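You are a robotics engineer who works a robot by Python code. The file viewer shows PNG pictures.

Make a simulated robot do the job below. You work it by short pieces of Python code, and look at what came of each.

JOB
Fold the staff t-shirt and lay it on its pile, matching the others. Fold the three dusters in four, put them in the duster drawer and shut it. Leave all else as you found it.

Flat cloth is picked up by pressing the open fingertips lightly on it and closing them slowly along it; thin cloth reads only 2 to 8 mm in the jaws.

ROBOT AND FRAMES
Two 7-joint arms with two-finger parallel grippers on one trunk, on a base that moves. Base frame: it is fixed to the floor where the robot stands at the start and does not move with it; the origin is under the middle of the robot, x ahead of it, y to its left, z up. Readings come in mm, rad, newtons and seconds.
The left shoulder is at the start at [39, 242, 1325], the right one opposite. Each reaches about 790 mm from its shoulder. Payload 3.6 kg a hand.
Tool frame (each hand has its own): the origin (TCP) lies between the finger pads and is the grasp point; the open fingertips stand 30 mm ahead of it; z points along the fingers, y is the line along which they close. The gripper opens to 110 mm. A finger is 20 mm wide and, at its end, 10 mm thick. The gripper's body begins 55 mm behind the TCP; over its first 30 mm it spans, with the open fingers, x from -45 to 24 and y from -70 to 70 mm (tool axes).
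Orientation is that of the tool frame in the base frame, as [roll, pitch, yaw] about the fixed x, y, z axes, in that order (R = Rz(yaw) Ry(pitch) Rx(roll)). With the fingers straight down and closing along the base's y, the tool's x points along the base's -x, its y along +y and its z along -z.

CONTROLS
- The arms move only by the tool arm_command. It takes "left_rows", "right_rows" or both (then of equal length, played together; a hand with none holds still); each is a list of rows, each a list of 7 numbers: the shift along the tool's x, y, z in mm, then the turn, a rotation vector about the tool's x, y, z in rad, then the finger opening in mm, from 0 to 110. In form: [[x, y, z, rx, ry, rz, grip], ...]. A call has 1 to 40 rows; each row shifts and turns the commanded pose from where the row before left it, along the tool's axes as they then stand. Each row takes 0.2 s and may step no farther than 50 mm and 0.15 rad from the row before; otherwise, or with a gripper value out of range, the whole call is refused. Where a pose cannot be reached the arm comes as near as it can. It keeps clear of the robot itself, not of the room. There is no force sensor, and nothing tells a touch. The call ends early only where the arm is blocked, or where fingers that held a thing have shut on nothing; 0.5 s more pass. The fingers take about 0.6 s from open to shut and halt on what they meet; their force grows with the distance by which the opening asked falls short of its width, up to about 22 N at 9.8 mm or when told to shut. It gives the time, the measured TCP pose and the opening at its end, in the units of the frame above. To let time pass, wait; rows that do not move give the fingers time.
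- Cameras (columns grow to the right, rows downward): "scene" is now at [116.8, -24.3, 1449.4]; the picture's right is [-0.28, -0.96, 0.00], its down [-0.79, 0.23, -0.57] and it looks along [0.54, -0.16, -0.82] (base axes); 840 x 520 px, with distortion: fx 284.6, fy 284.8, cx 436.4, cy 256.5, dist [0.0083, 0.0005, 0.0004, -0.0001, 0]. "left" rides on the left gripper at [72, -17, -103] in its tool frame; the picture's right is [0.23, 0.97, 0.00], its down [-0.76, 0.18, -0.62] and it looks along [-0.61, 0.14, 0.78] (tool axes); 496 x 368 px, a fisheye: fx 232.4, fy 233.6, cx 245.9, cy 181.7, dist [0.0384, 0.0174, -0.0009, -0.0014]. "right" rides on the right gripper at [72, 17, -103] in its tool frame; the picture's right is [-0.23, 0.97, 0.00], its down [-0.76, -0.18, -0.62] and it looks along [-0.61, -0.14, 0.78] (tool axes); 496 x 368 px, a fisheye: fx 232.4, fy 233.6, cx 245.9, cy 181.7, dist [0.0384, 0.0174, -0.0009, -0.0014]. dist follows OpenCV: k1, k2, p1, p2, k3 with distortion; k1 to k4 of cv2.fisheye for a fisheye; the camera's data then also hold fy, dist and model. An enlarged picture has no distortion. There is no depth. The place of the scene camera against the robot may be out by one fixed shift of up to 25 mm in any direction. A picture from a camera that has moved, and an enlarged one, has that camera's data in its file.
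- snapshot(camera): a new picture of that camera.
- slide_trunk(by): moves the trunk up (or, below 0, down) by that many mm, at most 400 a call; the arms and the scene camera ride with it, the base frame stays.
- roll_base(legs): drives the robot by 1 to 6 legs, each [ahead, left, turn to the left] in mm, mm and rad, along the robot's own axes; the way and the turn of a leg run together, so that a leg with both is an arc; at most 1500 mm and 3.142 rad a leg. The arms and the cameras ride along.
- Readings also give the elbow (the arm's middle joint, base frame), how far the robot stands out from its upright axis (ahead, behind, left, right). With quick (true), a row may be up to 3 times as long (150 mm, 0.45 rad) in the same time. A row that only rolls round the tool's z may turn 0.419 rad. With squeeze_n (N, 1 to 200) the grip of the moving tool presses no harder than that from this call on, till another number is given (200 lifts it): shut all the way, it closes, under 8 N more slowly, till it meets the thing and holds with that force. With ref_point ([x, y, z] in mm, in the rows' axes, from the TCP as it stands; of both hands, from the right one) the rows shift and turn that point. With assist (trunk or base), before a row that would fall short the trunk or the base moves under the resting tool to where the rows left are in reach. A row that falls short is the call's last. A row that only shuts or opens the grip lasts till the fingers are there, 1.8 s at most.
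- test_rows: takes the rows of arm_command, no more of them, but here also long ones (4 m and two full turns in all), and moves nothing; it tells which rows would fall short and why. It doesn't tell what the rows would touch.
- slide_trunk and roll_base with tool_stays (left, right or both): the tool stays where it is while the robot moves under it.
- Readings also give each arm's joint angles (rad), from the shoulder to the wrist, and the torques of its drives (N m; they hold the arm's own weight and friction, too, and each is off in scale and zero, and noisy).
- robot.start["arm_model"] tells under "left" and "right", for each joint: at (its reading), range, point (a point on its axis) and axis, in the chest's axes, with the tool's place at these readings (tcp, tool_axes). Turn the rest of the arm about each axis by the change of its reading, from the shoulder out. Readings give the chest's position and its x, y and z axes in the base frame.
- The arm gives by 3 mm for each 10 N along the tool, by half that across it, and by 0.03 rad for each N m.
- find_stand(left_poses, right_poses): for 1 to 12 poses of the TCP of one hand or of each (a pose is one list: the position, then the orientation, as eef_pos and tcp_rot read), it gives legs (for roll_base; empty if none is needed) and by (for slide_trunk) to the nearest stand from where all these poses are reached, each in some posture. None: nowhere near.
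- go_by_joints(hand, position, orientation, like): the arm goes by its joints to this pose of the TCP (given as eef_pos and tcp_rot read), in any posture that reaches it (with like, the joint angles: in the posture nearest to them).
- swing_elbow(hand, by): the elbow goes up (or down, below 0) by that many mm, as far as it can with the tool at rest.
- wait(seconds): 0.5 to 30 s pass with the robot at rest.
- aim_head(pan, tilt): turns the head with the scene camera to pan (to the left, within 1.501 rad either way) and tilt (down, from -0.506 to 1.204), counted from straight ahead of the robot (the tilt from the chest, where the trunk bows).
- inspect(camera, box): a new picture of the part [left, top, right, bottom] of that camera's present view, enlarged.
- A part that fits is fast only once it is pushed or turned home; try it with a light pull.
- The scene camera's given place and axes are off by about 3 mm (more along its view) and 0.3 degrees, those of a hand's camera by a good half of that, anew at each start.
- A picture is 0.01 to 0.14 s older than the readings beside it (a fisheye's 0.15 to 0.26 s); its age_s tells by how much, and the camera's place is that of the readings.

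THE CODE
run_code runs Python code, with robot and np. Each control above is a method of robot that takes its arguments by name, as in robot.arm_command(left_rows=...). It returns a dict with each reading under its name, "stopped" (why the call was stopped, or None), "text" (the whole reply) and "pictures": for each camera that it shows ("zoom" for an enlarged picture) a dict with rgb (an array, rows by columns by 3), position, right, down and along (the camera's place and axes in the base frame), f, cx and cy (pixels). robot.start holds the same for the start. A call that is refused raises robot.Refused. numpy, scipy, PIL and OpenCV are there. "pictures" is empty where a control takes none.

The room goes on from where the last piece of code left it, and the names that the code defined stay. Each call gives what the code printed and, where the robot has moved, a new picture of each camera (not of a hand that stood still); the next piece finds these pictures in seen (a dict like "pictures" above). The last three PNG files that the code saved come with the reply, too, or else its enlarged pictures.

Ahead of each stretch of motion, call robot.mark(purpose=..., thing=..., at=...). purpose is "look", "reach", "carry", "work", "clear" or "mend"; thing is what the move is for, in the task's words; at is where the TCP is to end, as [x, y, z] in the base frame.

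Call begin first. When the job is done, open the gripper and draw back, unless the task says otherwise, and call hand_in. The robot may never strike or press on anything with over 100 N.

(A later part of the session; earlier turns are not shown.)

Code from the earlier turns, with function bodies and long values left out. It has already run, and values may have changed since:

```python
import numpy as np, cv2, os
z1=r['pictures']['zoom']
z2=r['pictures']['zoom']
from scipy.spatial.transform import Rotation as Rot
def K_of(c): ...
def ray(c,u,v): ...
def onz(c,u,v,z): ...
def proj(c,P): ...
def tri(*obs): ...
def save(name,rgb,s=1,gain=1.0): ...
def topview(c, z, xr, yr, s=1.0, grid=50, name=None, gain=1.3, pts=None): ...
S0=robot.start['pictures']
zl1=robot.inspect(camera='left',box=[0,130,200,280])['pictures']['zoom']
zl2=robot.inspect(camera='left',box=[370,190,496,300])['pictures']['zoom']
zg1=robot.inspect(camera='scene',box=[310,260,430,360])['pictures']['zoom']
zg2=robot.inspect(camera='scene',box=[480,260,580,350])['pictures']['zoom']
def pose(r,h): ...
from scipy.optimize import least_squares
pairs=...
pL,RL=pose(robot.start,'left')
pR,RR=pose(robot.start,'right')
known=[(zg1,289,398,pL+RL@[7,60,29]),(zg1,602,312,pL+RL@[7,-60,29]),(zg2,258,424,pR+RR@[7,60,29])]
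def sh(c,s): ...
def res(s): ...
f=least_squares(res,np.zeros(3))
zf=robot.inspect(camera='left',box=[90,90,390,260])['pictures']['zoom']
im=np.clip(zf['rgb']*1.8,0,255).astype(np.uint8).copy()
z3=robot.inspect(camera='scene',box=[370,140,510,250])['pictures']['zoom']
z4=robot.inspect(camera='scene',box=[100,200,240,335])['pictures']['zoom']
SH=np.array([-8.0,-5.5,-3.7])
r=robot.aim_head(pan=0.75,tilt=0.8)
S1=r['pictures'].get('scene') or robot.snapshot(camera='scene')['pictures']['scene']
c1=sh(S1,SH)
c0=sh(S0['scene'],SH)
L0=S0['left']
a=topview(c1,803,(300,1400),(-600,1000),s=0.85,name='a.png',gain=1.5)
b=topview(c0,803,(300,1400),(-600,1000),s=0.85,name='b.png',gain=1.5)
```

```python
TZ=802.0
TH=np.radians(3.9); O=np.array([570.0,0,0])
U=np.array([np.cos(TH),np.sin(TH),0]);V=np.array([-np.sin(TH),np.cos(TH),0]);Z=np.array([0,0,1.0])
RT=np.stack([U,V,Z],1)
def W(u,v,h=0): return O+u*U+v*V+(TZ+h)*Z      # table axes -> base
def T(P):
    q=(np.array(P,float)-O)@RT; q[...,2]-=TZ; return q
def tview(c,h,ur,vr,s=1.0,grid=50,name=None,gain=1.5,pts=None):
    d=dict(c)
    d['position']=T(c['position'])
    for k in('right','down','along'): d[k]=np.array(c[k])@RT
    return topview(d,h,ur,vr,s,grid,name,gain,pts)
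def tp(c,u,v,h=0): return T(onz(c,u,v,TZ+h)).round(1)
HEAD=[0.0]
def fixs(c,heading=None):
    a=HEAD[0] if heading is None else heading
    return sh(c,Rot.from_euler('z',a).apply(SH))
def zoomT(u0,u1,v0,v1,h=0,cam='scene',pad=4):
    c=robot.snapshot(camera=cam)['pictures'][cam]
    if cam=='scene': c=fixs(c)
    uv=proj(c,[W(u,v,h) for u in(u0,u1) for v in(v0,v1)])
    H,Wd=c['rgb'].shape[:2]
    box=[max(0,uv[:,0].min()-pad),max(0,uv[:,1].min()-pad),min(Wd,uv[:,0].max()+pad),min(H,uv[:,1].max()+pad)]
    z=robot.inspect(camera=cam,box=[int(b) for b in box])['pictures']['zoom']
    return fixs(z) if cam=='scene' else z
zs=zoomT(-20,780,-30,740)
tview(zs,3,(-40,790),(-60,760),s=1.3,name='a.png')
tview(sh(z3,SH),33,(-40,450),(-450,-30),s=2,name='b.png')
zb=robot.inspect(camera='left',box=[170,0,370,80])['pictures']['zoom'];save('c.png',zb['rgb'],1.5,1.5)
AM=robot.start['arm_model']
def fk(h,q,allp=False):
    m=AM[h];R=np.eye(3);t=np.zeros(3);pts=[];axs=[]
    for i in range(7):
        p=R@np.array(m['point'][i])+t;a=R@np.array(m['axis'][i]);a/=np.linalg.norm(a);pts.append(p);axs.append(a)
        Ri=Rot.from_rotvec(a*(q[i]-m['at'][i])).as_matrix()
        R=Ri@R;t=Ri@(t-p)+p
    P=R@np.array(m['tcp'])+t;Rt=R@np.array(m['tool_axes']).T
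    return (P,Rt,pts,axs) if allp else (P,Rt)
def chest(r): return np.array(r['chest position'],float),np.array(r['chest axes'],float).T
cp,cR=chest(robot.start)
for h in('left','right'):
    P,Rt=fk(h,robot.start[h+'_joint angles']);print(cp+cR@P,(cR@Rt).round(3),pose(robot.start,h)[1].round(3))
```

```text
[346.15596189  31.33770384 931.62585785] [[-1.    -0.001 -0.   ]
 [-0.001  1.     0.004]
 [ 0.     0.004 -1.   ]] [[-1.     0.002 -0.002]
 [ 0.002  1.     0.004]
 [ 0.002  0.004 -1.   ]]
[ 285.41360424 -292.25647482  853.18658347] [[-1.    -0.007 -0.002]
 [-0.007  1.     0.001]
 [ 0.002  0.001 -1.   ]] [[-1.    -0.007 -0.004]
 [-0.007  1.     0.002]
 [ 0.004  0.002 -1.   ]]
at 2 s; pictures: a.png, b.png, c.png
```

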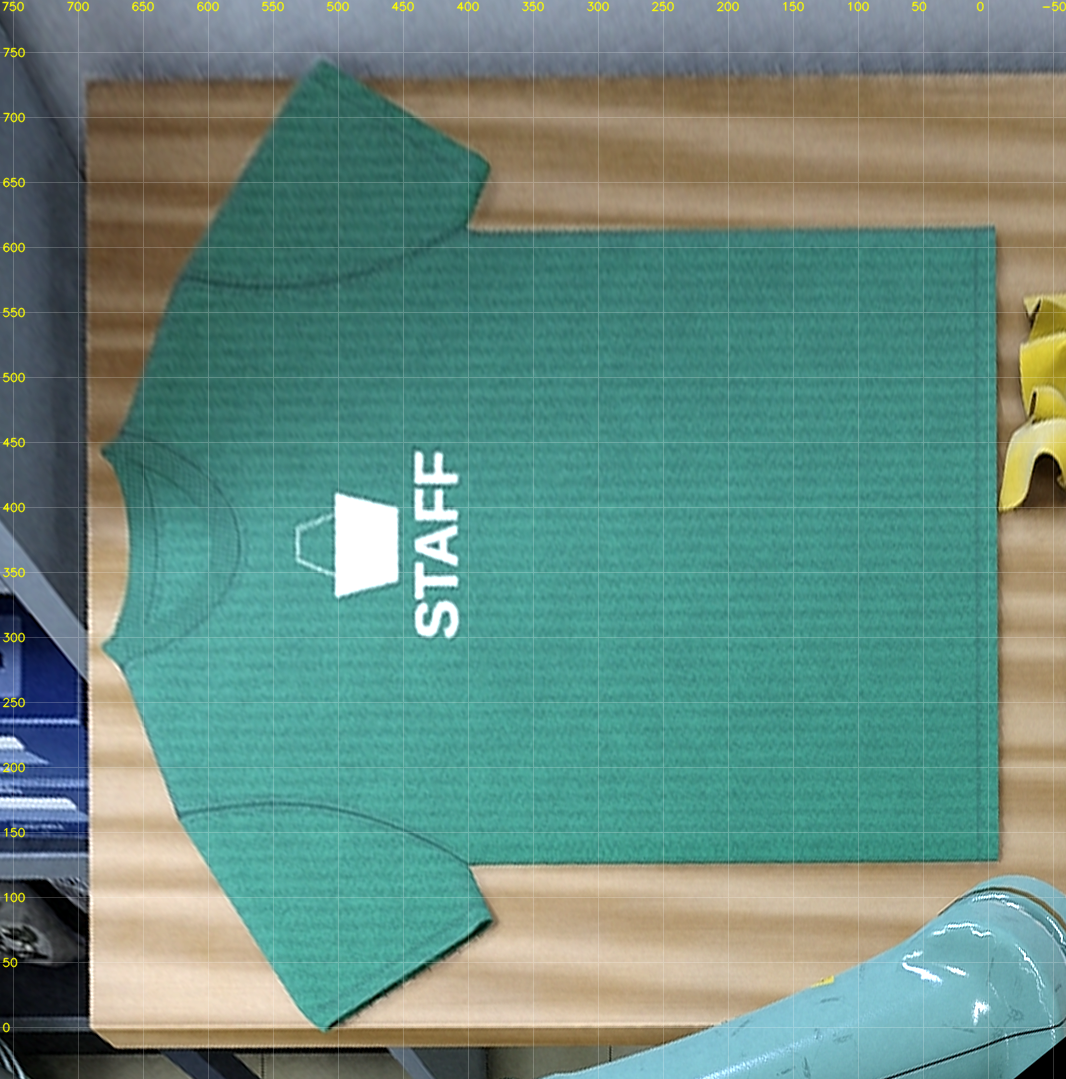

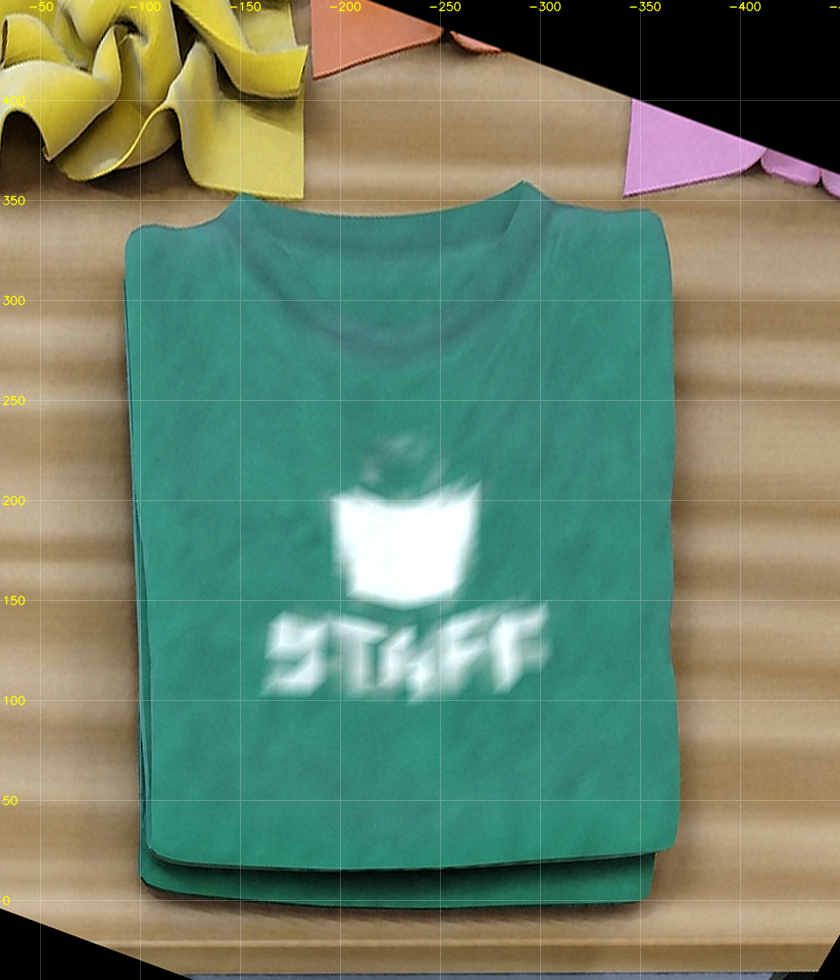

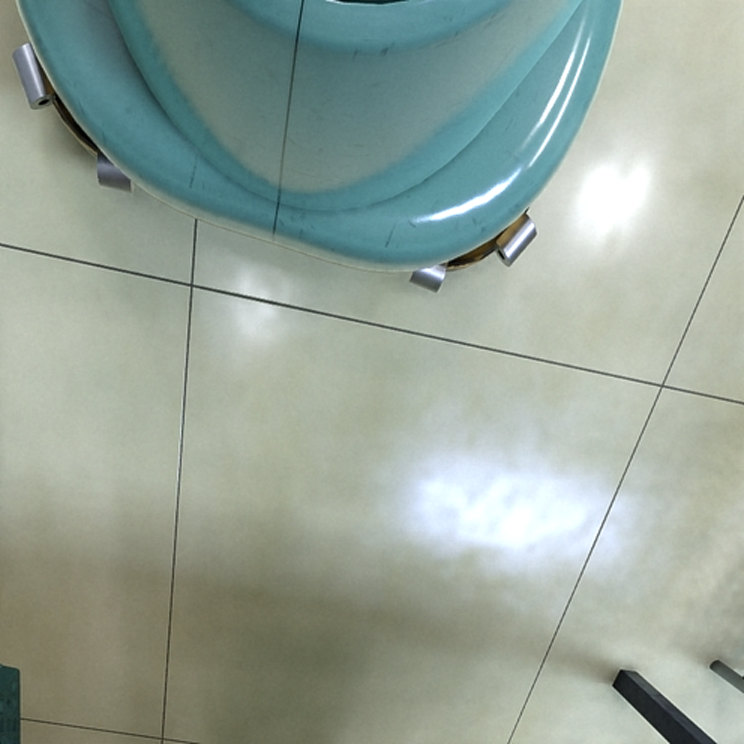

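```python
for p in((275,240),(430,290),(115,190),(20,60),(530,235),(620,10)):
    print(onz(zb,p[0]/1.5,p[1]/1.5,100).round())
def ori(yaw=0,tx=0,ty=0):
    """fingers down; yaw (deg, table axes) = direction of the tool's +y (closing line) from +u; then lean: tx about the table's v (fingers toward +u), ty fingers toward +v"""
    a=np.radians(yaw);y=np.array([np.cos(a),np.sin(a),0]);z=np.array([0,0,-1.0]);x=np.cross(y,z)
    R=np.stack([x,y,z],1)
    Lr=Rot.from_rotvec(np.radians([ty,-tx,0])).as_matrix()
    return RT@Lr@R
def eul(R): return list(Rot.from_matrix(R).as_euler('xyz'))
def tipP(u,v,h,R): return W(u,v,h)-30*R[:,2]
def P6(u,v,h,R): return [float(x) for x in list(tipP(u,v,h,R))+eul(R)]
print(ori(90).round(2),ori(0).round(2))
for yl,yr in((0,180),(180,0),(0,0),(180,180)):
    Lp=[P6(235,630,0,ori(yl)),P6(290,630,270,ori(yl)),P6(50,630,10,ori(yl,30)),P6(320,630,0,ori(yl))]
    Rp=[P6(235,10,0,ori(yr)),P6(290,10,270,ori(yr)),P6(50,10,10,ori(yr,30)),P6(320,10,0,ori(yr))]
    print(yl,yr,robot.find_stand(left_poses=Lp,right_poses=Rp))
print(robot.find_stand(right_poses=[P6(400,-350,0,ori(90)),P6(400,-500,0,ori(90))],left_poses=[P6(400,-180,0,ori(90))]))
print(robot.find_stand(right_poses=[P6(600,-350,0,ori(90))]))
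```

```text
[187.  -0. 100.]
[188. 171. 100.]
[ 188. -164.  100.]
[ 123. -256.  100.]
[124. 255. 100.]
[-27. 266. 100.]
[[-1.   -0.07  0.  ]
 [-0.07  1.    0.  ]
 [ 0.    0.   -1.  ]] [[-0.07  1.    0.  ]
 [ 1.    0.07  0.  ]
 [ 0.    0.   -1.  ]]
0 180 {'stopped': None, 'text': 'legs: [[450.0, 375.0, 0.0], [0.0, 0.0, -0.262]]\nby: -100.0', 'legs': [[450.0, 375.0, 0.0], [0.0, 0.0, -0.262]], 'by': -100.0, 'pictures': {}}
180 0 {'stopped': None, 'text': 'legs: [[450.0, 375.0, 0.0], [0.0, 0.0, -0.262]]\nby: -100.0', 'legs': [[450.0, 375.0, 0.0], [0.0, 0.0, -0.262]], 'by': -100.0, 'pictures': {}}
0 0 {'stopped': None, 'text': 'legs: [[450.0, 375.0, 0.0], [0.0, 0.0, -0.262]]\nby: -100.0', 'legs': [[450.0, 375.0, 0.0], [0.0, 0.0, -0.262]], 'by': -100.0, 'pictures': {}}
180 180 {'stopped': None, 'text': 'legs: [[450.0, 375.0, 0.0], [0.0, 0.0, -0.262]]\nby: -100.0', 'legs': [[450.0, 375.0, 0.0], [0.0, 0.0, -0.262]], 'by': -100.0, 'pictures': {}}
{'stopped': None, 'text': 'legs: [[450.0, -225.0, 0.0]]\nby: -200.0', 'legs': [[450.0, -225.0, 0.0]], 'by': -200.0, 'pictures': {}}
{'stopped': None, 'text': 'legs: [[450.0, -225.0, 0.0], [0.0, 0.0, 1.047]]\nby: -200.0', 'legs': [[450.0, -225.0, 0.0], [0.0, 0.0, 1.047]], 'by': -200.0, 'pictures': {}}
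at 2 s; pictures: scene
```

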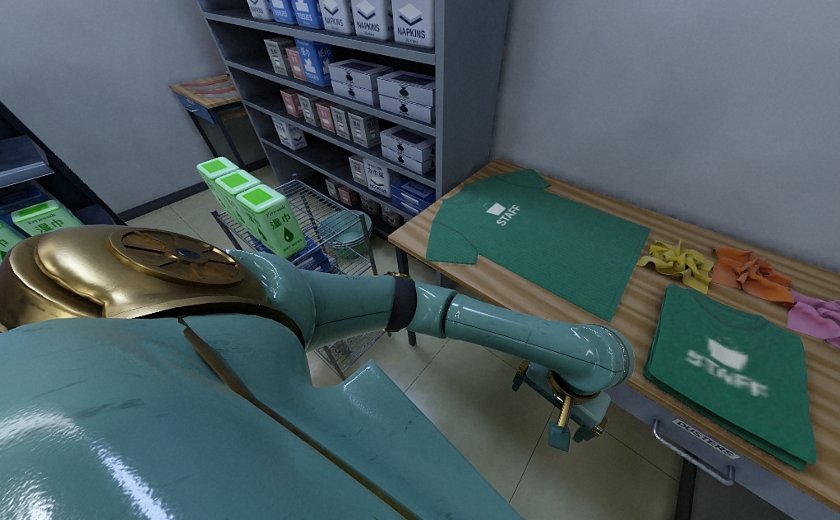

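```python
from scipy.interpolate import PchipInterpolator
from scipy.spatial.transform import Slerp
def ik(h,P,R,q0,cp,cR,it=60):
    Pc=cR.T@(P-cp);Rc=cR.T@R;q=np.array(q0,float);rg=np.array(AM[h]['range']);mid=rg.mean(1)
    for k in range(it):
        p,Rt,pts,axs=fk(h,q,True)
        e=np.r_[(Pc-p)/300,Rot.from_matrix(Rc@Rt.T).as_rotvec()]
        if np.linalg.norm(e)<3e-4: break
        J=np.array([np.r_[np.cross(a,p-pt)/300,a] for a,pt in zip(axs,pts)]).T
        w=1/(1+np.maximum(0,np.abs(q-mid)/(rg[:,1]-mid)-0.8)*60)
        Wm=np.diag(w)
        dq=Wm@J.T@np.linalg.solve(J@Wm@J.T+2e-3*np.eye(6),e)
        dq*=min(1,0.25/np.abs(dq).max());q=np.clip(q+dq,rg[:,0]+.02,rg[:,1]-.02)
    p,Rt,pts,axs=fk(h,q,True)
    return q,np.linalg.norm(Pc-p),np.linalg.norm(Rot.from_matrix(Rc@Rt.T).as_rotvec()),cp+cR@pts[3]
def standchest(u,v,dz=0,yaw=0):
    Rz=RT@Rot.from_euler('z',yaw,degrees=True).as_matrix()
    p=W(u,v,0);p[2]=0
    return p+Rz@np.array([17.5,3.8,1325.7+dz]),Rz@chest(robot.start)[1]
def chk(h,seq,st,q0=None,pr=True):
    q=np.array(robot.start[h+'_joint angles']) if q0 is None else q0
    for (u,v,hh,R) in seq:
        q,e,er,el=ik(h,tipP(u,v,hh,R),R,q,*st,it=150)
        if pr: print(h,(u,v,hh),'err',round(e,1),round(er,3),'q',q.round(2),'elbow',T(el).round())
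    return q
for su in(-190,-150):
  st=standchest(su,325)
  for h,v,y in(('left',630,0),('right',10,180)):
    chk(h,[(200,v,100,ori(y)),(238,v,0,ori(y)),(300,v,270,ori(y)),(50,v,10,ori(y,30)),(320,v,0,ori(y)),(90,v,260,ori(y)),(330,v,10,ori(y,-20))],st)
  print()
```

```text
left (200, 630, 100) err 0.1 0.0 q [ 0.61  0.92 -0.92  1.84  1.55 -1.81 -0.26] elbow [-28. 805. 356.]
left (238, 630, 0) err 0.0 0.0 q [ 0.57  0.69 -0.91  1.39  1.32 -1.58 -0.57] elbow [-10. 750. 310.]
left (300, 630, 270) err 0.0 0.0 q [ 1.12  0.8  -0.93  1.61  2.08 -2.32 -0.07] elbow [ 60. 778. 425.]
left (50, 630, 10) err 0.0 0.0 q [-0.35  1.04 -0.74  2.14  0.07 -1.04  0.02] elbow [-202.  830.  354.]
left (320, 630, 0) err 0.0 0.0 q [ 0.78  0.45 -0.88  0.91  1.3  -1.54 -0.83] elbow [ 54. 687. 318.]
left (90, 630, 260) err 0.0 0.0 q [ 0.72  1.31 -0.78  2.47  2.06 -2.06  0.18] elbow [-75. 867. 457.]
left (330, 630, 10) err 25.1 0.089 q [ 1.11  0.1  -0.57  0.05  1.06 -1.64 -1.17] elbow [131. 587. 392.]
right (200, 10, 100) err 0.0 0.0 q [ 0.22  0.39 -0.09  1.82  2.58  2.51  0.77] elbow [-76. -30. 243.]
right (238, 10, 0) err 0.0 0.0 q [0.3  0.09 0.14 1.38 2.53 2.01 0.75] elbow [-48.  56. 229.]
right (300, 10, 270) err 0.0 0.0 q [ 0.89  0.65 -0.51  1.6   2.81  2.84  0.77] elbow [ 56. -90. 371.]
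right (50, 10, 10) err 0.0 0.0 q [-0.63  0.83 -0.31  2.12  2.84  0.93  2.24] elbow [-268. -138.  337.]
right (320, 10, 0) err 0.0 0.0 q [ 0.63  0.21 -0.12  0.89  2.84  1.75  1.  ] elbow [ 38.  27. 282.]
right (90, 10, 260) err 42.9 0.23 q [ 0.21  0.97 -0.09  2.46  2.84  2.84  1.04] elbow [ -96. -169.  352.]
right (330, 10, 10) err 28.2 0.081 q [1.1  0.11 0.11 0.05 2.57 1.65 0.94] elbow [131.  51. 394.]

left (200, 630, 100) err 0.0 0.0 q [ 0.54  1.01 -0.94  1.98  1.52 -1.76 -0.2 ] elbow [-10. 823. 368.]
left (238, 630, 0) err 0.0 0.0 q [ 0.5   0.78 -0.95  1.56  1.3  -1.55 -0.48] elbow [  5. 774. 316.]
left (300, 630, 270) err 0.0 0.0 q [ 1.08  0.91 -0.94  1.8   2.12 -2.28  0.01] elbow [ 76. 803. 429.]
left (50, 630, 10) err 0.1 0.0 q [-0.33  1.13 -0.94  2.17 -0.1  -1.07  0.26] elbow [-154.  843.  373.]
left (320, 630, 0) err 0.0 0.0 q [ 0.71  0.6  -0.99  1.18  1.36 -1.52 -0.67] elbow [ 66. 727. 319.]
left (90, 630, 260) err 34.7 0.113 q [ 0.75  1.46 -0.88  2.49  1.98 -1.89  0.15] elbow [-62. 878. 491.]
left (330, 630, 10) err 1.4 0.003 q [ 1.04  0.18 -0.97  0.19  1.52 -1.73 -1.05] elbow [155. 601. 364.]
right (200, 10, 100) err 0.0 0.0 q [ 0.09  0.43 -0.06  1.97  2.59  2.53  0.79] elbow [-73. -40. 239.]
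right (238, 10, 0) err 0.1 0.0 q [0.17 0.1  0.14 1.55 2.52 2.07 0.73] elbow [-48.  53. 218.]
right (300, 10, 270) err 10.8 0.057 q [ 0.81  0.74 -0.5   1.79  2.84  2.84  0.85] elbow [  70. -114.  366.]
right (50, 10, 10) err 0.0 0.0 q [-0.82  0.69 -0.16  2.16  2.84  0.84  2.12] elbow [-281. -108.  345.]
right (320, 10, 0) err 0.0 0.0 q [ 0.46  0.26 -0.15  1.16  2.84  1.87  1.  ] elbow [ 33.  11. 256.]
right (90, 10, 260) err 64.8 0.213 q [-0.01  0.99  0.09  2.49  2.84  2.84  1.04] elbow [ -95. -175.  352.]
right (330, 10, 10) err 2.9 0.006 q [ 0.99  0.13 -0.01  0.19  2.63  1.79  0.89] elbow [155.  47. 365.]
at 2 s; pictures: none, as the robot has not moved
```

```python
def sp2(a1,a2,p,q):
    # angles t1,t2 with R(a1,t1)R(a2,t2)p=q
    d=a1@a2;al=(d*(a2@p)-a1@q)/(d*d-1);be=(d*(a1@q)-a2@p)/(d*d-1);n=np.cross(a1,a2)
    g=(p@p-al*al-be*be-2*al*be*d)/(n@n)
    if g<0: return []
    out=[]
    for s in(1,-1):
        c=al*a1+be*a2+s*np.sqrt(g)*n
        out.append((sp1(a1,c,q),sp1(a2,p,c)))
    return out
def sp1(a,p,q):
    p=p-a*(a@p);q=q-a*(a@q);return np.arctan2(a@np.cross(p,q),p@q)
def rv(a,t):
    K=np.array([[0,-a[2],a[1]],[a[2],0,-a[0]],[-a[1],a[0],0]]);return np.eye(3)+np.sin(t)*K+(1-np.cos(t))*K@K
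def dec3(A,R):
    out=[]
    for t1,t2 in sp2(A[0],A[1],A[2],R@A[2]):
        M=(rv(A[0],t1)@rv(A[1],t2)).T@R;x=np.cross(A[2],A[1]);out.append(np.array([t1,t2,sp1(A[2],x,M@x)]))
    return out
wrap=lambda a:(a+np.pi)%(2*np.pi)-np.pi
def allik(h,P,R,cp,cR,n=48):
    m=AM[h];A=[np.array(a)/np.linalg.norm(a) for a in m['axis']];pt=np.array(m['point']);at=np.array(m['at']);rg=np.array(m['range'])
    R0=np.array(m['tool_axes']).T;Uu,_,Vt=np.linalg.svd(R0);R0=Uu@Vt
    Pc=cR.T@(P-cp);Rc=cR.T@R;Rg=Rc@R0.T;w=Pc+Rg@(pt[5]-np.array(m['tcp']));s=pt[1];D=np.linalg.norm(w-s)
    t4=np.linspace(rg[3,0],rg[3,1],25)-at[3]
    ds=np.array([np.linalg.norm(pt[3]+rv(A[3],t)@(pt[5]-pt[3])-s) for t in t4]);i0=ds.argmax()
    if D>ds.max() or D<ds[-1]: return [],D
    t=np.interp(D,ds[i0:][::-1],t4[i0:][::-1]);R4=rv(A[3],t);w0=pt[3]+R4@(pt[5]-pt[3])-s
    a=w0/np.linalg.norm(w0);b=(w-s)/D;k=np.cross(a,b);Ra=rv(k/np.linalg.norm(k),np.arccos(np.clip(a@b,-1,1)))
    out=[]
    for ph in np.linspace(0,2*np.pi,n,endpoint=False):
        Rs=rv(b,ph)@Ra
        for q13 in dec3(A[:3],Rs):
            q13=wrap(q13+at[:3]-rg[:3].mean(1))+rg[:3].mean(1)
            if (q13<rg[:3,0]).any() or (q13>rg[:3,1]).any(): continue
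            for q57 in dec3(A[4:],(Rs@R4).T@Rg):
                q=np.r_[q13,t+at[3],wrap(q57+at[4:])]
                mg=np.minimum(q-rg[:,0],rg[:,1]-q)
                if mg.min()>0: out.append((q,np.delete(mg,3).min(),cp+cR@(s+Rs@(pt[3]-s))))
    return out,D
def rep(h,seq,st):
    for (u,v,hh,R) in seq:
        s,D=allik(h,tipP(u,v,hh,R),R,*st)
        s=[x for x in s if abs(x[0][2])<1.9]
        txt=f'{h[0]} {(u,v,hh)} D={D:.0f}'
        for sg in(-1,1):
            b=[x for x in s if np.sign(x[0][5])==sg]
            if b:
                x=max(b,key=lambda x:x[1]);txt+=f' | {sg}: n={len(b)} m={x[1]:.2f} {x[0].round(1)} el{T(x[2]).round()}'
            else: txt+=f' | {sg}: none'
        print(txt)
np.set_printoptions(linewidth=200,suppress=True)
for su,dz in((-190,0),(-200,-80)):
  st=standchest(su,310,dz)
  for h,v,y in(('left',630,0),('right',10,180)):
    rep(h,[(238,v,0,ori(y)),(310,v,270,ori(y)),(70,v,10,ori(y,30)),(330,v,0,ori(y)),(120,v,255,ori(y)),(340,v,10,ori(y,-10))],st)
  print()
for z in(1000,1050,1100):print(onz(c1,440/1.7,362/1.7,z).round(),onz(c1,487/1.7,340/1.7,z).round())
```

```text
l (238, 630, 0) D=500 | -1: n=21 m=1.19 [ 0.8  0.8 -1.2  1.4  1.4 -1.4 -0.6] el[ 11. 757. 347.] | 1: n=17 m=0.70 [ 1.1  0.8 -1.8  1.4 -2.2  1.1  2. ] el[ 51. 759. 399.]
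l (310, 630, 270) D=470 | -1: n=13 m=0.79 [ 1.4  0.9 -1.3  1.5  2.1 -2.  -0.3] el[ 62. 778. 472.] | 1: n=11 m=0.75 [ 1.6  0.9 -1.7  1.5 -2.1  1.8  1.7] el[ 65. 781. 521.]
l (70, 630, 10) D=350 | -1: n=18 m=1.27 [ 0.1  1.2 -1.2  2.1  0.1 -1.   0.3] el[-135.  835.  382.] | 1: n=5 m=0.16 [-0.1  1.1 -0.9  2.1  2.7  1.   2.7] el[-164.  829.  370.]
l (330, 630, 0) D=575 | -1: n=28 m=0.92 [ 1.1  0.5 -1.6  0.8  1.8 -1.2 -0.9] el[ 92. 684. 375.] | 1: n=24 m=0.84 [ 1.1  0.5 -1.6  0.8 -2.   1.2  1.6] el[ 92. 684. 375.]
l (120, 630, 255) D=287 | -1: n=12 m=0.88 [ 1.3  1.4 -1.4  2.3  2.  -1.8 -0. ] el[-61. 854. 500.] | 1: n=11 m=0.57 [ 1.3  1.4 -1.4  2.3 -2.3  1.8  2. ] el[-61. 854. 500.]
l (340, 630, 10) D=613 | -1: none | 1: none
r (238, 10, 0) D=499 | -1: n=21 m=1.18 [ 0.8  0.8 -1.3  1.4  1.4 -1.4 -0.5] el[  19. -126.  351.] | 1: n=17 m=0.70 [ 1.1  0.8 -1.9  1.4 -2.1  1.1  2.1] el[  59. -125.  403.]
r (310, 10, 270) D=468 | -1: n=11 m=0.79 [ 1.3  0.8 -1.2  1.6  2.1 -2.1 -0.2] el[  66. -144.  464.] | 1: n=9 m=0.75 [ 1.7  0.9 -1.8  1.6 -2.   1.7  1.7] el[  71. -146.  537.]
r (70, 10, 10) D=347 | -1: n=18 m=1.26 [ 0.1  1.2 -1.2  2.1  0.1 -1.1  0.3] el[-135. -202.  373.] | 1: n=6 m=0.17 [-0.1  1.1 -1.   2.1  2.7  1.1  2.7] el[-164. -196.  361.]
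r (330, 10, 0) D=574 | -1: n=29 m=0.90 [ 1.   0.5 -1.5  0.8  1.7 -1.3 -0.9] el[ 88. -52. 366.] | 1: n=25 m=0.84 [ 1.1  0.5 -1.7  0.8 -2.   1.2  1.6] el[ 94. -52. 376.]
r (120, 10, 255) D=284 | -1: n=13 m=0.86 [ 1.2  1.3 -1.3  2.4  2.  -1.9  0.1] el[ -52. -222.  485.] | 1: n=12 m=0.63 [ 1.6  1.3 -1.8  2.4 -2.2  1.7  2.1] el[ -46. -223.  520.]
r (340, 10, 10) D=611 | -1: none | 1: none

l (238, 630, 0) D=465 | -1: n=20 m=1.24 [ 0.8  0.9 -1.2  1.6  1.6 -1.6 -0.4] el[  1. 778. 295.] | 1: n=16 m=0.68 [ 1.3  0.9 -1.8  1.6 -2.2  1.3  2. ] el[ 36. 783. 361.]
l (310, 630, 270) D=481 | -1: n=11 m=0.57 [ 1.5  0.8 -1.3  1.5  2.3 -2.3 -0.1] el[ 65. 771. 428.] | 1: n=10 m=0.74 [ 1.8  0.9 -1.7  1.5 -2.1  2.   1.5] el[ 59. 774. 475.]
l (70, 630, 10) D=282 | -1: n=17 m=1.12 [ 0.4  1.4 -1.4  2.4  0.3 -1.2  0.3] el[-128.  855.  359.] | 1: n=3 m=0.10 [ 0.4  1.4 -1.4  2.4  2.8  1.2  2.8] el[-128.  855.  359.]
l (330, 630, 0) D=546 | -1: n=28 m=1.05 [ 1.1  0.6 -1.5  1.1  1.7 -1.5 -0.7] el[ 75. 720. 322.] | 1: n=24 m=0.79 [ 1.3  0.6 -1.8  1.1 -2.   1.3  1.7] el[ 88. 719. 352.]
l (120, 630, 255) D=294 | -1: n=11 m=0.56 [-0.6  1.9  0.7  2.3  2.3 -1.6 -0.1] el[-70. 842. 528.] | 1: n=11 m=0.75 [ 1.8  1.3 -1.7  2.3 -2.1  2.   1.9] el[-65. 853. 461.]
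l (340, 630, 10) D=587 | -1: n=29 m=0.84 [ 1.2  0.4 -1.5  0.6  2.  -1.7 -0.9] el[110. 661. 330.] | 1: n=25 m=0.84 [ 1.3  0.4 -1.7  0.6 -2.   1.6  1.3] el[113. 661. 338.]
r (238, 10, 0) D=463 | -1: n=19 m=1.24 [ 0.9  0.9 -1.3  1.6  1.6 -1.5 -0.4] el[  14. -150.  310.] | 1: n=16 m=0.64 [ 1.2  0.9 -1.7  1.6 -2.2  1.3  2. ] el[  38. -151.  354.]
r (310, 10, 270) D=479 | -1: n=10 m=0.57 [ 1.5  0.8 -1.3  1.5  2.3 -2.3 -0.1] el[  69. -138.  428.] | 1: n=9 m=0.74 [ 1.8  0.8 -1.6  1.5 -2.1  2.   1.6] el[  64. -142.  475.]
r (70, 10, 10) D=279 | -1: n=17 m=1.23 [ 0.1  1.3 -1.1  2.4  0.3 -1.2  0.2] el[-146. -222.  337.] | 1: n=4 m=0.12 [ 0.5  1.3 -1.6  2.4  2.7  1.2  2.8] el[-116. -224.  353.]
r (330, 10, 0) D=545 | -1: n=28 m=1.03 [ 1.2  0.6 -1.5  1.1  1.8 -1.4 -0.7] el[ 80. -89. 328.] | 1: n=24 m=0.80 [ 1.3  0.6 -1.7  1.1 -2.1  1.3  1.7] el[ 87. -88. 343.]
r (120, 10, 255) D=292 | -1: n=11 m=0.55 [-0.5  2.   0.6  2.3  2.2 -1.5 -0.2] el[ -60. -203.  552.] | 1: n=11 m=0.71 [ 1.7  1.3 -1.5  2.3 -2.1  2.   1.9] el[ -53. -221.  451.]
r (340, 10, 10) D=586 | -1: n=29 m=0.83 [ 1.2  0.4 -1.5  0.7  2.  -1.7 -0.8] el[111. -30. 330.] | 1: n=25 m=0.83 [ 1.3  0.4 -1.7  0.7 -2.   1.6  1.3] el[114. -30. 338.]

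[ 223.  822. 1000.] [ 302.  825. 1000.]
[ 210.  740. 1050.] [ 280.  742. 1050.]
[ 196.  657. 1100.] [ 258.  660. 1100.]
at 2 s; pictures: none, as the robot has not moved
```

```python
LAST=[robot.start]
def upd(r):
    if 'left_eef_pos' in r: LAST[0]=r; HEAD[0]=r['robot x, y, heading'][2]
    return r
def tip(h,r=None):
    p,R=pose(r or LAST[0],h);return T(p+30*R[:,2])
def status(r=None):
    r=r or LAST[0]
    print('t',r['time'],'stopped',r['stopped'],'base',T(list(r['robot x, y, heading'][:2])+[0])[:2].round(),round(np.degrees(r['robot x, y, heading'][2]-TH),1),'out',r['stands out'],'chest',r['chest position'])
    for h in('left','right'):
        R=RT.T@pose(r,h)[1]
        print(' ',h,'tip',tip(h,r).round(1),'z',R[:,2].round(2),'yaw',round(np.degrees(np.arctan2(R[1,1],R[0,1]))),'w',r[h+'_gripper_width'],'q',np.round(r[h+'_joint angles'],2),'el',T(r[h+'_elbow']).round())
GRIP={'left':110.,'right':110.}
CMD={}
def anchor(h=None):
    for k in([h] if h else('left','right')): CMD[k]=pose(LAST[0],k)
def dense(h,keys,start=None,lin=False):
    """keys: (n rows,(u,v,h) of the fingertips,R,grip); None keeps the value"""
    p,R=start or CMD[h];ts=[0];Ps=[T(p+30*R[:,2])];Rs=[R];gs=[GRIP[h]]
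    for n,q,Rk,g in keys:
        ts.append(ts[-1]+n);Ps.append(Ps[-1] if q is None else np.array(q,float));Rs.append(Rs[-1] if Rk is None else Rk);gs.append(gs[-1] if g is None else g)
    t=np.arange(1,ts[-1]+1);Ps=np.array(Ps)
    P=PchipInterpolator(ts,Ps)(t) if (len(ts)>2 and not lin) else np.stack([np.interp(t,ts,Ps[:,i]) for i in range(3)],1)
    RR=Slerp(ts,Rot.from_matrix(np.array(Rs)))(t).as_matrix();G=np.interp(t,ts,gs)
    return [(W(*P[i])-30*RR[i][:,2],RR[i],G[i]) for i in range(len(t))]
def torows(h,D,start=None):
    p,R=start or CMD[h];rows=[]
    for P,Rn,g in D:
        rows.append([float(x) for x in np.r_[R.T@(P-p),Rot.from_matrix(R.T@Rn).as_rotvec(),g]]);p,R=P,Rn
    return rows
def prep(L=None,R=None,lin=False):
    D={};
    for h,k in(('left',L),('right',R)):
        if k: D[h]=dense(h,k,lin=lin)
    n=max(len(d) for d in D.values())
    for h in D: D[h]+=[D[h][-1]]*(n-len(D[h]))
    rows={h+'_rows':torows(h,D[h]) for h in D}
    for k,rw in rows.items():
        a=np.array(rw);ms=np.linalg.norm(a[:,:3],axis=1).max();mr=np.linalg.norm(a[:,3:6],axis=1).max()
        if ms>50 or mr>0.15: print('!! step',k,ms,mr)
    return D,rows
def test(L=None,R=None,lin=False):
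    D,rows=prep(L,R,lin);t=robot.test_rows(**rows);print(len(list(rows.values())[0]),'rows:',t['text']);return t
def go(L=None,R=None,lin=False,**kw):
    D,rows=prep(L,R,lin);r=upd(robot.arm_command(**rows,**kw))
    for h in D:
        GRIP[h]=float(D[h][-1][2]);CMD[h]=D[h][-1][:2]
        if r['stopped']: anchor(h)
    status(r)
    for h in D: print('  err',h,(T(pose(r,h)[0])-T(D[h][-1][0])).round(1),'tq',r[h+'_joint torques'])
    if r['stopped']: print(r['text'])
    return r
def legto(u,v,yaw=0):
    x,y,a=LAST[0]['robot x, y, heading'];d=W(u,v)[:2]-[x,y];da=TH+np.radians(yaw)-a
    am=a+da/2;k=(da/2)/np.sin(da/2) if abs(da)>1e-6 else 1
    return [float(k*(d[0]*np.cos(am)+d[1]*np.sin(am))),float(k*(-d[0]*np.sin(am)+d[1]*np.cos(am))),float(da)]
anchor()
SU,SV=-190,312
def here(P,R,su,sv):
    # pose that becomes (P,R) once the base stands at su,sv
    x,y,a=LAST[0]['robot x, y, heading'];b=W(su,sv);b[2]=0;M=Rot.from_euler('z',a-TH).as_matrix()
    return np.array([x,y,0])+M@(P-b),M@R
PRr,RRr=here(tipP(225,8,110,ori(180)),ori(180),SU,SV)
PLr,RLr=here(tipP(225,632,110,ori(0)),ori(0),SU,SV)
s,D=allik('right',PRr,RRr,cp,cR);s=[x for x in s if x[0][5]<0 and abs(x[0][2])<1.5]
for x in s: print(x[0].round(2),round(x[1],2),x[2].round())
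```

```text
[ 0.33 -0.    0.21  1.75  1.1  -2.72 -0.63] 0.14 [ 152. -247. 1033.]
[ 0.36 -0.1   0.3   1.75  0.94 -2.68 -0.78] 0.18 [ 158. -220. 1036.]
[ 0.39 -0.19  0.39  1.75  0.76 -2.62 -0.95] 0.21 [ 166. -194. 1043.]
[ 0.43 -0.28  0.49  1.75  0.56 -2.53 -1.13] 0.13 [ 175. -170. 1052.]
[ 0.48 -0.36  0.6   1.75  0.38 -2.43 -1.3 ] 0.04 [ 185. -148. 1064.]
[ 0.96  0.97 -1.31  1.75  1.63 -1.61 -0.32] 1.23 [ 200. -484. 1208.]
[ 0.8   0.94 -1.1   1.75  1.61 -1.73 -0.31] 1.13 [ 189. -478. 1184.]
[ 0.67  0.88 -0.9   1.75  1.59 -1.85 -0.31] 1.01 [ 178. -469. 1160.]
[ 0.56  0.82 -0.73  1.75  1.58 -1.97 -0.3 ] 0.89 [ 169. -456. 1137.]
[ 0.48  0.74 -0.59  1.75  1.56 -2.09 -0.31] 0.77 [ 161. -441. 1116.]
[ 0.42  0.66 -0.46  1.75  1.53 -2.21 -0.31] 0.65 [ 154. -422. 1096.]
[ 0.37  0.57 -0.34  1.75  1.51 -2.32 -0.32] 0.54 [ 148. -402. 1079.]
[ 0.34  0.48 -0.24  1.75  1.48 -2.43 -0.33] 0.43 [ 145. -379. 1064.]
[ 0.32  0.38 -0.14  1.75  1.44 -2.53 -0.35] 0.33 [ 143. -354. 1052.]
[ 0.31  0.28 -0.05  1.75  1.4  -2.62 -0.38] 0.24 [ 143. -328. 1042.]
[ 0.31  0.19  0.04  1.75  1.33 -2.69 -0.44] 0.18 [ 144. -301. 1036.]
[ 0.31  0.09  0.12  1.75  1.23 -2.72 -0.52] 0.14 [ 147. -274. 1033.]
at 2 s; pictures: none, as the robot has not moved
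```

```python
qa=np.array(LAST[0]['right_joint angles']);qb=np.array([0.6,0.85,-0.8,1.75,1.58,-1.92,-0.3])
for t in np.linspace(0,1,11):
    P,Rt,pts,_=fk('right',qa+(qb-qa)*t,True);P=cp+cR@P;Rt=cR@Rt
    print(round(t,1),'tip',T(P+30*Rt[:,2]).round(),'z',Rt[:,2].round(2),'cam',T(P+Rt@[72,17,-103]).round(),'el',T(cp+cR@pts[3]).round())
print(T(PRr),T(PLr))
test(L=[(14,T(PLr+30*RLr[:,2]),RLr,55)])
```

```text
0.0 tip [-304. -272.   21.] z [-0.  0. -1.] cam [-374. -251.  154.] el [-578. -185.  212.]
0.1 tip [-220. -354.   65.] z [ 0.28 -0.38 -0.88] cam [-324. -322.  172.] el [-556. -213.  210.]
0.2 tip [-129. -392.  151.] z [ 0.6  -0.57 -0.56] cam [-254. -364.  234.] el [-534. -240.  212.]
0.3 tip [ -54. -373.  255.] z [ 0.85 -0.5  -0.15] cam [-191. -352.  318.] el [-513. -267.  218.]
0.4 tip [  -9. -302.  341.] z [ 0.96 -0.2   0.19] cam [-154. -289.  385.] el [-493. -294.  227.]
0.5 tip [  -1. -205.  381.] z [0.92 0.24 0.33] cam [-151. -205.  403.] el [-475. -320.  240.]
0.6 tip [ -23. -116.  363.] z [0.74 0.64 0.21] cam [-172. -144.  366.] el [-460. -345.  256.]
0.7 tip [-63. -70. 296.] z [ 0.51  0.85 -0.11] cam [-199. -139.  299.] el [-447. -369.  275.]
0.8 tip [-107.  -89.  208.] z [ 0.28  0.8  -0.53] cam [-215. -192.  240.] el [-437. -393.  297.]
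0.9 tip [-146. -172.  136.] z [ 0.11  0.48 -0.87] cam [-213. -280.  219.] el [-431. -414.  320.]
1.0 tip [-174. -298.  109.] z [ 0. -0. -1.] cam [-197. -368.  242.] el [-429. -434.  344.]
[-173.7619207  -296.45288274  140.        ] [-131.94295543  326.14423751  140.        ]
14 rows: every row is in reach
at 2 s; pictures: scene
```

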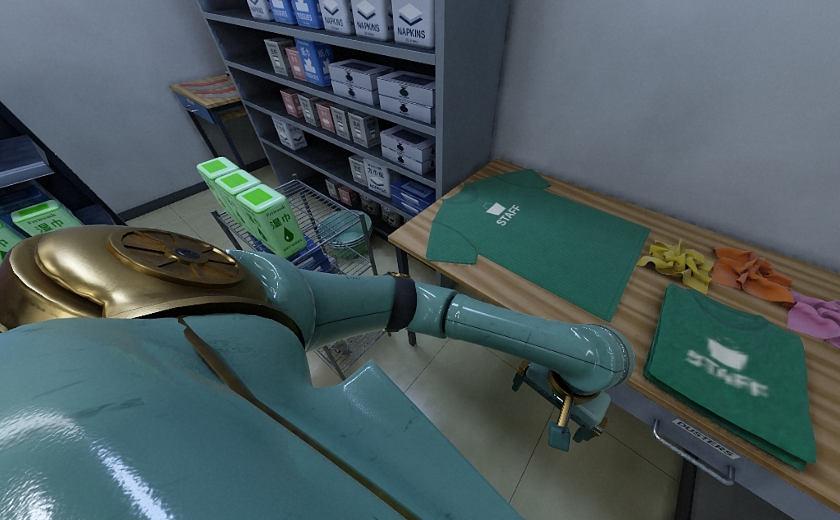

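```python
robot.mark(purpose='reach',thing='staff t-shirt',at=[float(x) for x in tipP(240,632,0,ori(0))])
go(L=[(12,T(PLr+30*RLr[:,2]),RLr,55)])
try:
    r=upd(robot.go_by_joints(hand='right',position=[float(x) for x in PRr],orientation=[float(x) for x in eul(RRr)],like=[float(x) for x in qb]));anchor('right');status()
except robot.Refused as e: print('refused',e)
```

```text
t 4.7 stopped None base [-567.   35.] -3.8 out [470.0, 270.0, 550.0, 370.0] chest [19.0, -0.1, 1325.4]
  left tip [-132.2  326.6  110.4] z [ 0. -0. -1.] yaw -4 w 55.2 q [ 0.65  0.9  -0.88  1.75  1.6  -1.84 -0.33] el [-364.  499.  360.]
  right tip [-303.7 -272.1   20. ] z [-0.  0. -1.] yaw 86 w 110.0 q [-0.14 -0.08  0.23  1.98  2.32  2.22  2.1 ] el [-578. -185.  211.]
  err left [-0.2  0.5  0.4] tq [12.27, 8.15, 4.5, 3.01, 0.04, 0.2, -0.03]
t 9.7 stopped None base [-567.   35.] -3.8 out [490.0, 270.0, 550.0, 540.0] chest [19.1, -0.1, 1325.4]
  left tip [-132.1  326.6  110.4] z [ 0. -0. -1.] yaw -4 w 55.2 q [ 0.65  0.9  -0.88  1.75  1.6  -1.84 -0.33] el [-364.  499.  360.]
  right tip [-173.  -296.8  109.7] z [-0.  0. -1.] yaw 176 w 110.0 q [ 0.64  0.87 -0.85  1.75  1.59 -1.89 -0.31] el [-426. -437.  351.]
at 10 s; pictures: scene, right, left
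```

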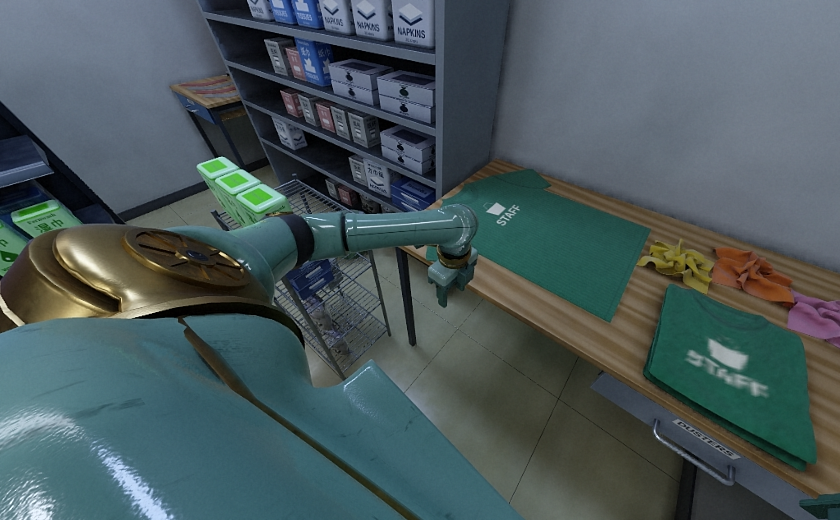

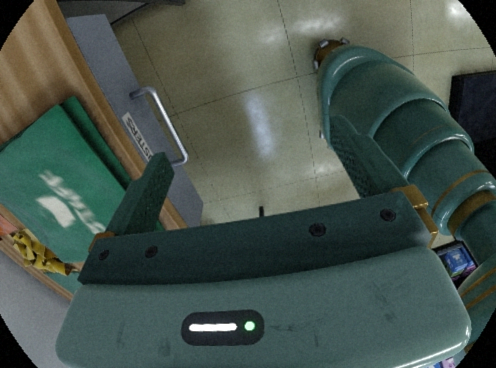

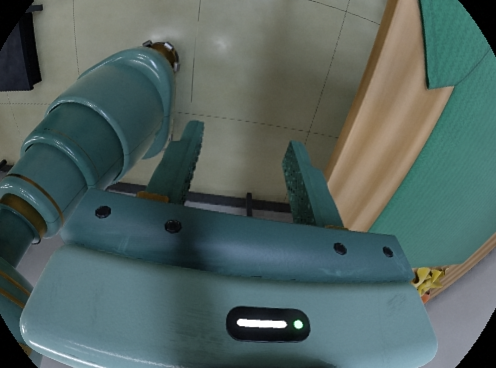

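```python
zd=robot.inspect(camera='right',box=[50,10,220,240])['pictures']['zoom'];save('a.png',zd['rgb'],1.6,1.5)
zl3=robot.inspect(camera='left',box=[380,10,496,130])['pictures']['zoom'];save('b.png',zl3['rgb'],1.6,1.3)
leg=legto(SU,SV);print(leg)
r=upd(robot.roll_base(legs=[leg]));anchor();status()
r=upd(robot.aim_head(pan=0.0,tilt=0.95))
```

```text
[368.0143147121253, 289.87764924800086, 0.06706784082777885]
t 14.3 stopped None base [-193.  323.] 0.9 out [490.0, 300.0, 550.0, 540.0] chest [374.6, 310.2, 1325.4]
  left tip [218.6 644.9 110.7] z [ 0. -0. -1.] yaw 1 w 55.2 q [ 0.65  0.9  -0.88  1.75  1.6  -1.84 -0.33] el [-26. 799. 359.]
  right tip [229.1  21.  109.7] z [-0.  0. -1.] yaw -179 w 110.0 q [ 0.64  0.87 -0.85  1.75  1.59 -1.89 -0.31] el [ -10. -140.  350.]
at 16 s; pictures: scene, right, left, a.png, b.png
```

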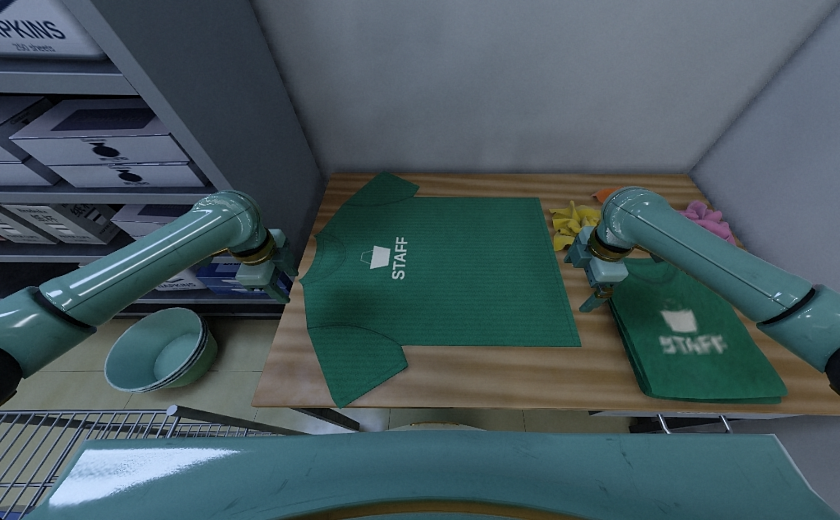

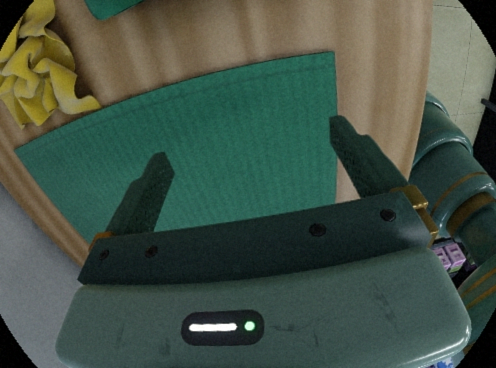

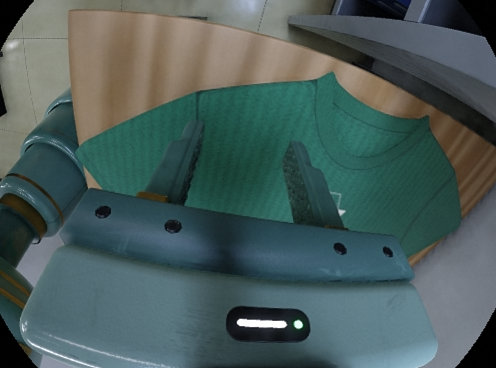

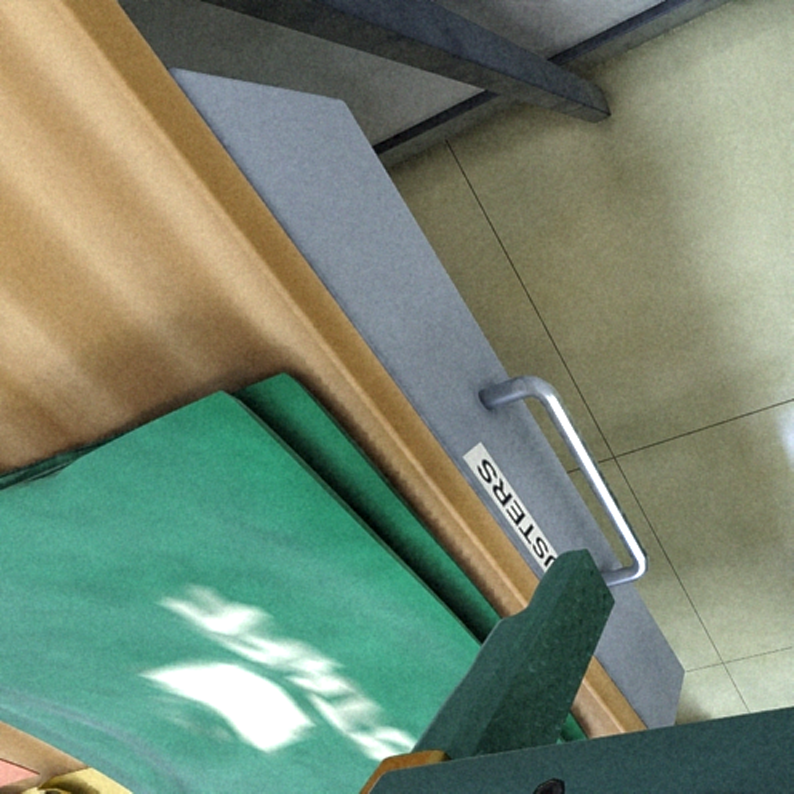

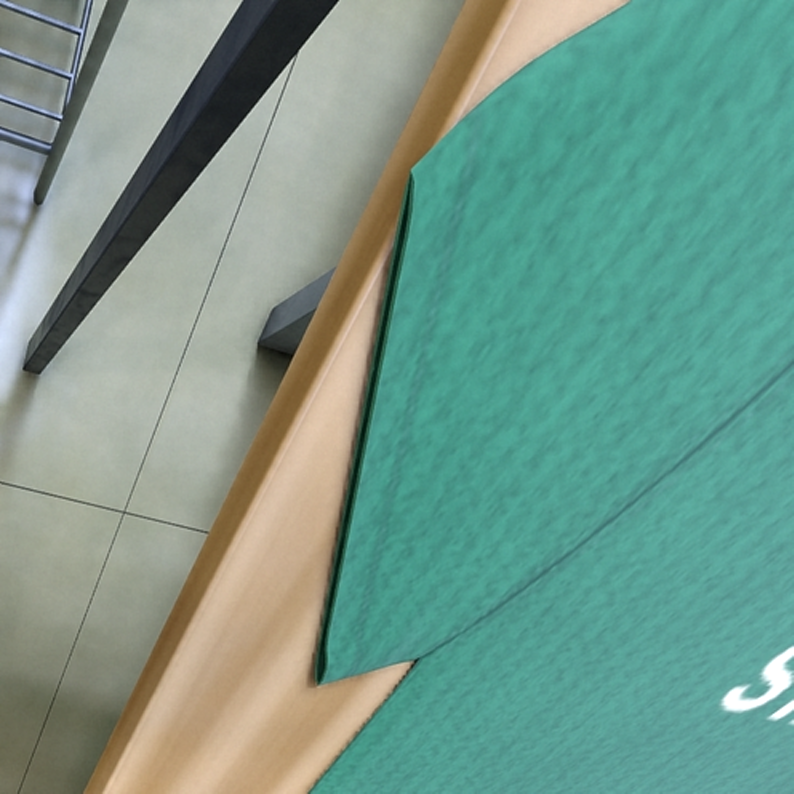

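```python
def snap(cam='scene'):
    c=robot.snapshot(camera=cam)['pictures'][cam]
    return fixs(c) if cam=='scene' else c
zs2=zoomT(-20,780,-30,740)
tview(zs2,3,(-40,790),(-60,760),s=1.3,name='a.png')
cl=snap('left');cr=snap('right')
HL0,HR0=cl,cr
tview(cl,3,(-20,620),(450,760),s=1.6,name='b.png')
tview(cr,3,(-20,660),(-150,200),s=1.6,name='c.png')
```

```text
at 16 s; pictures: a.png, b.png, c.png
```

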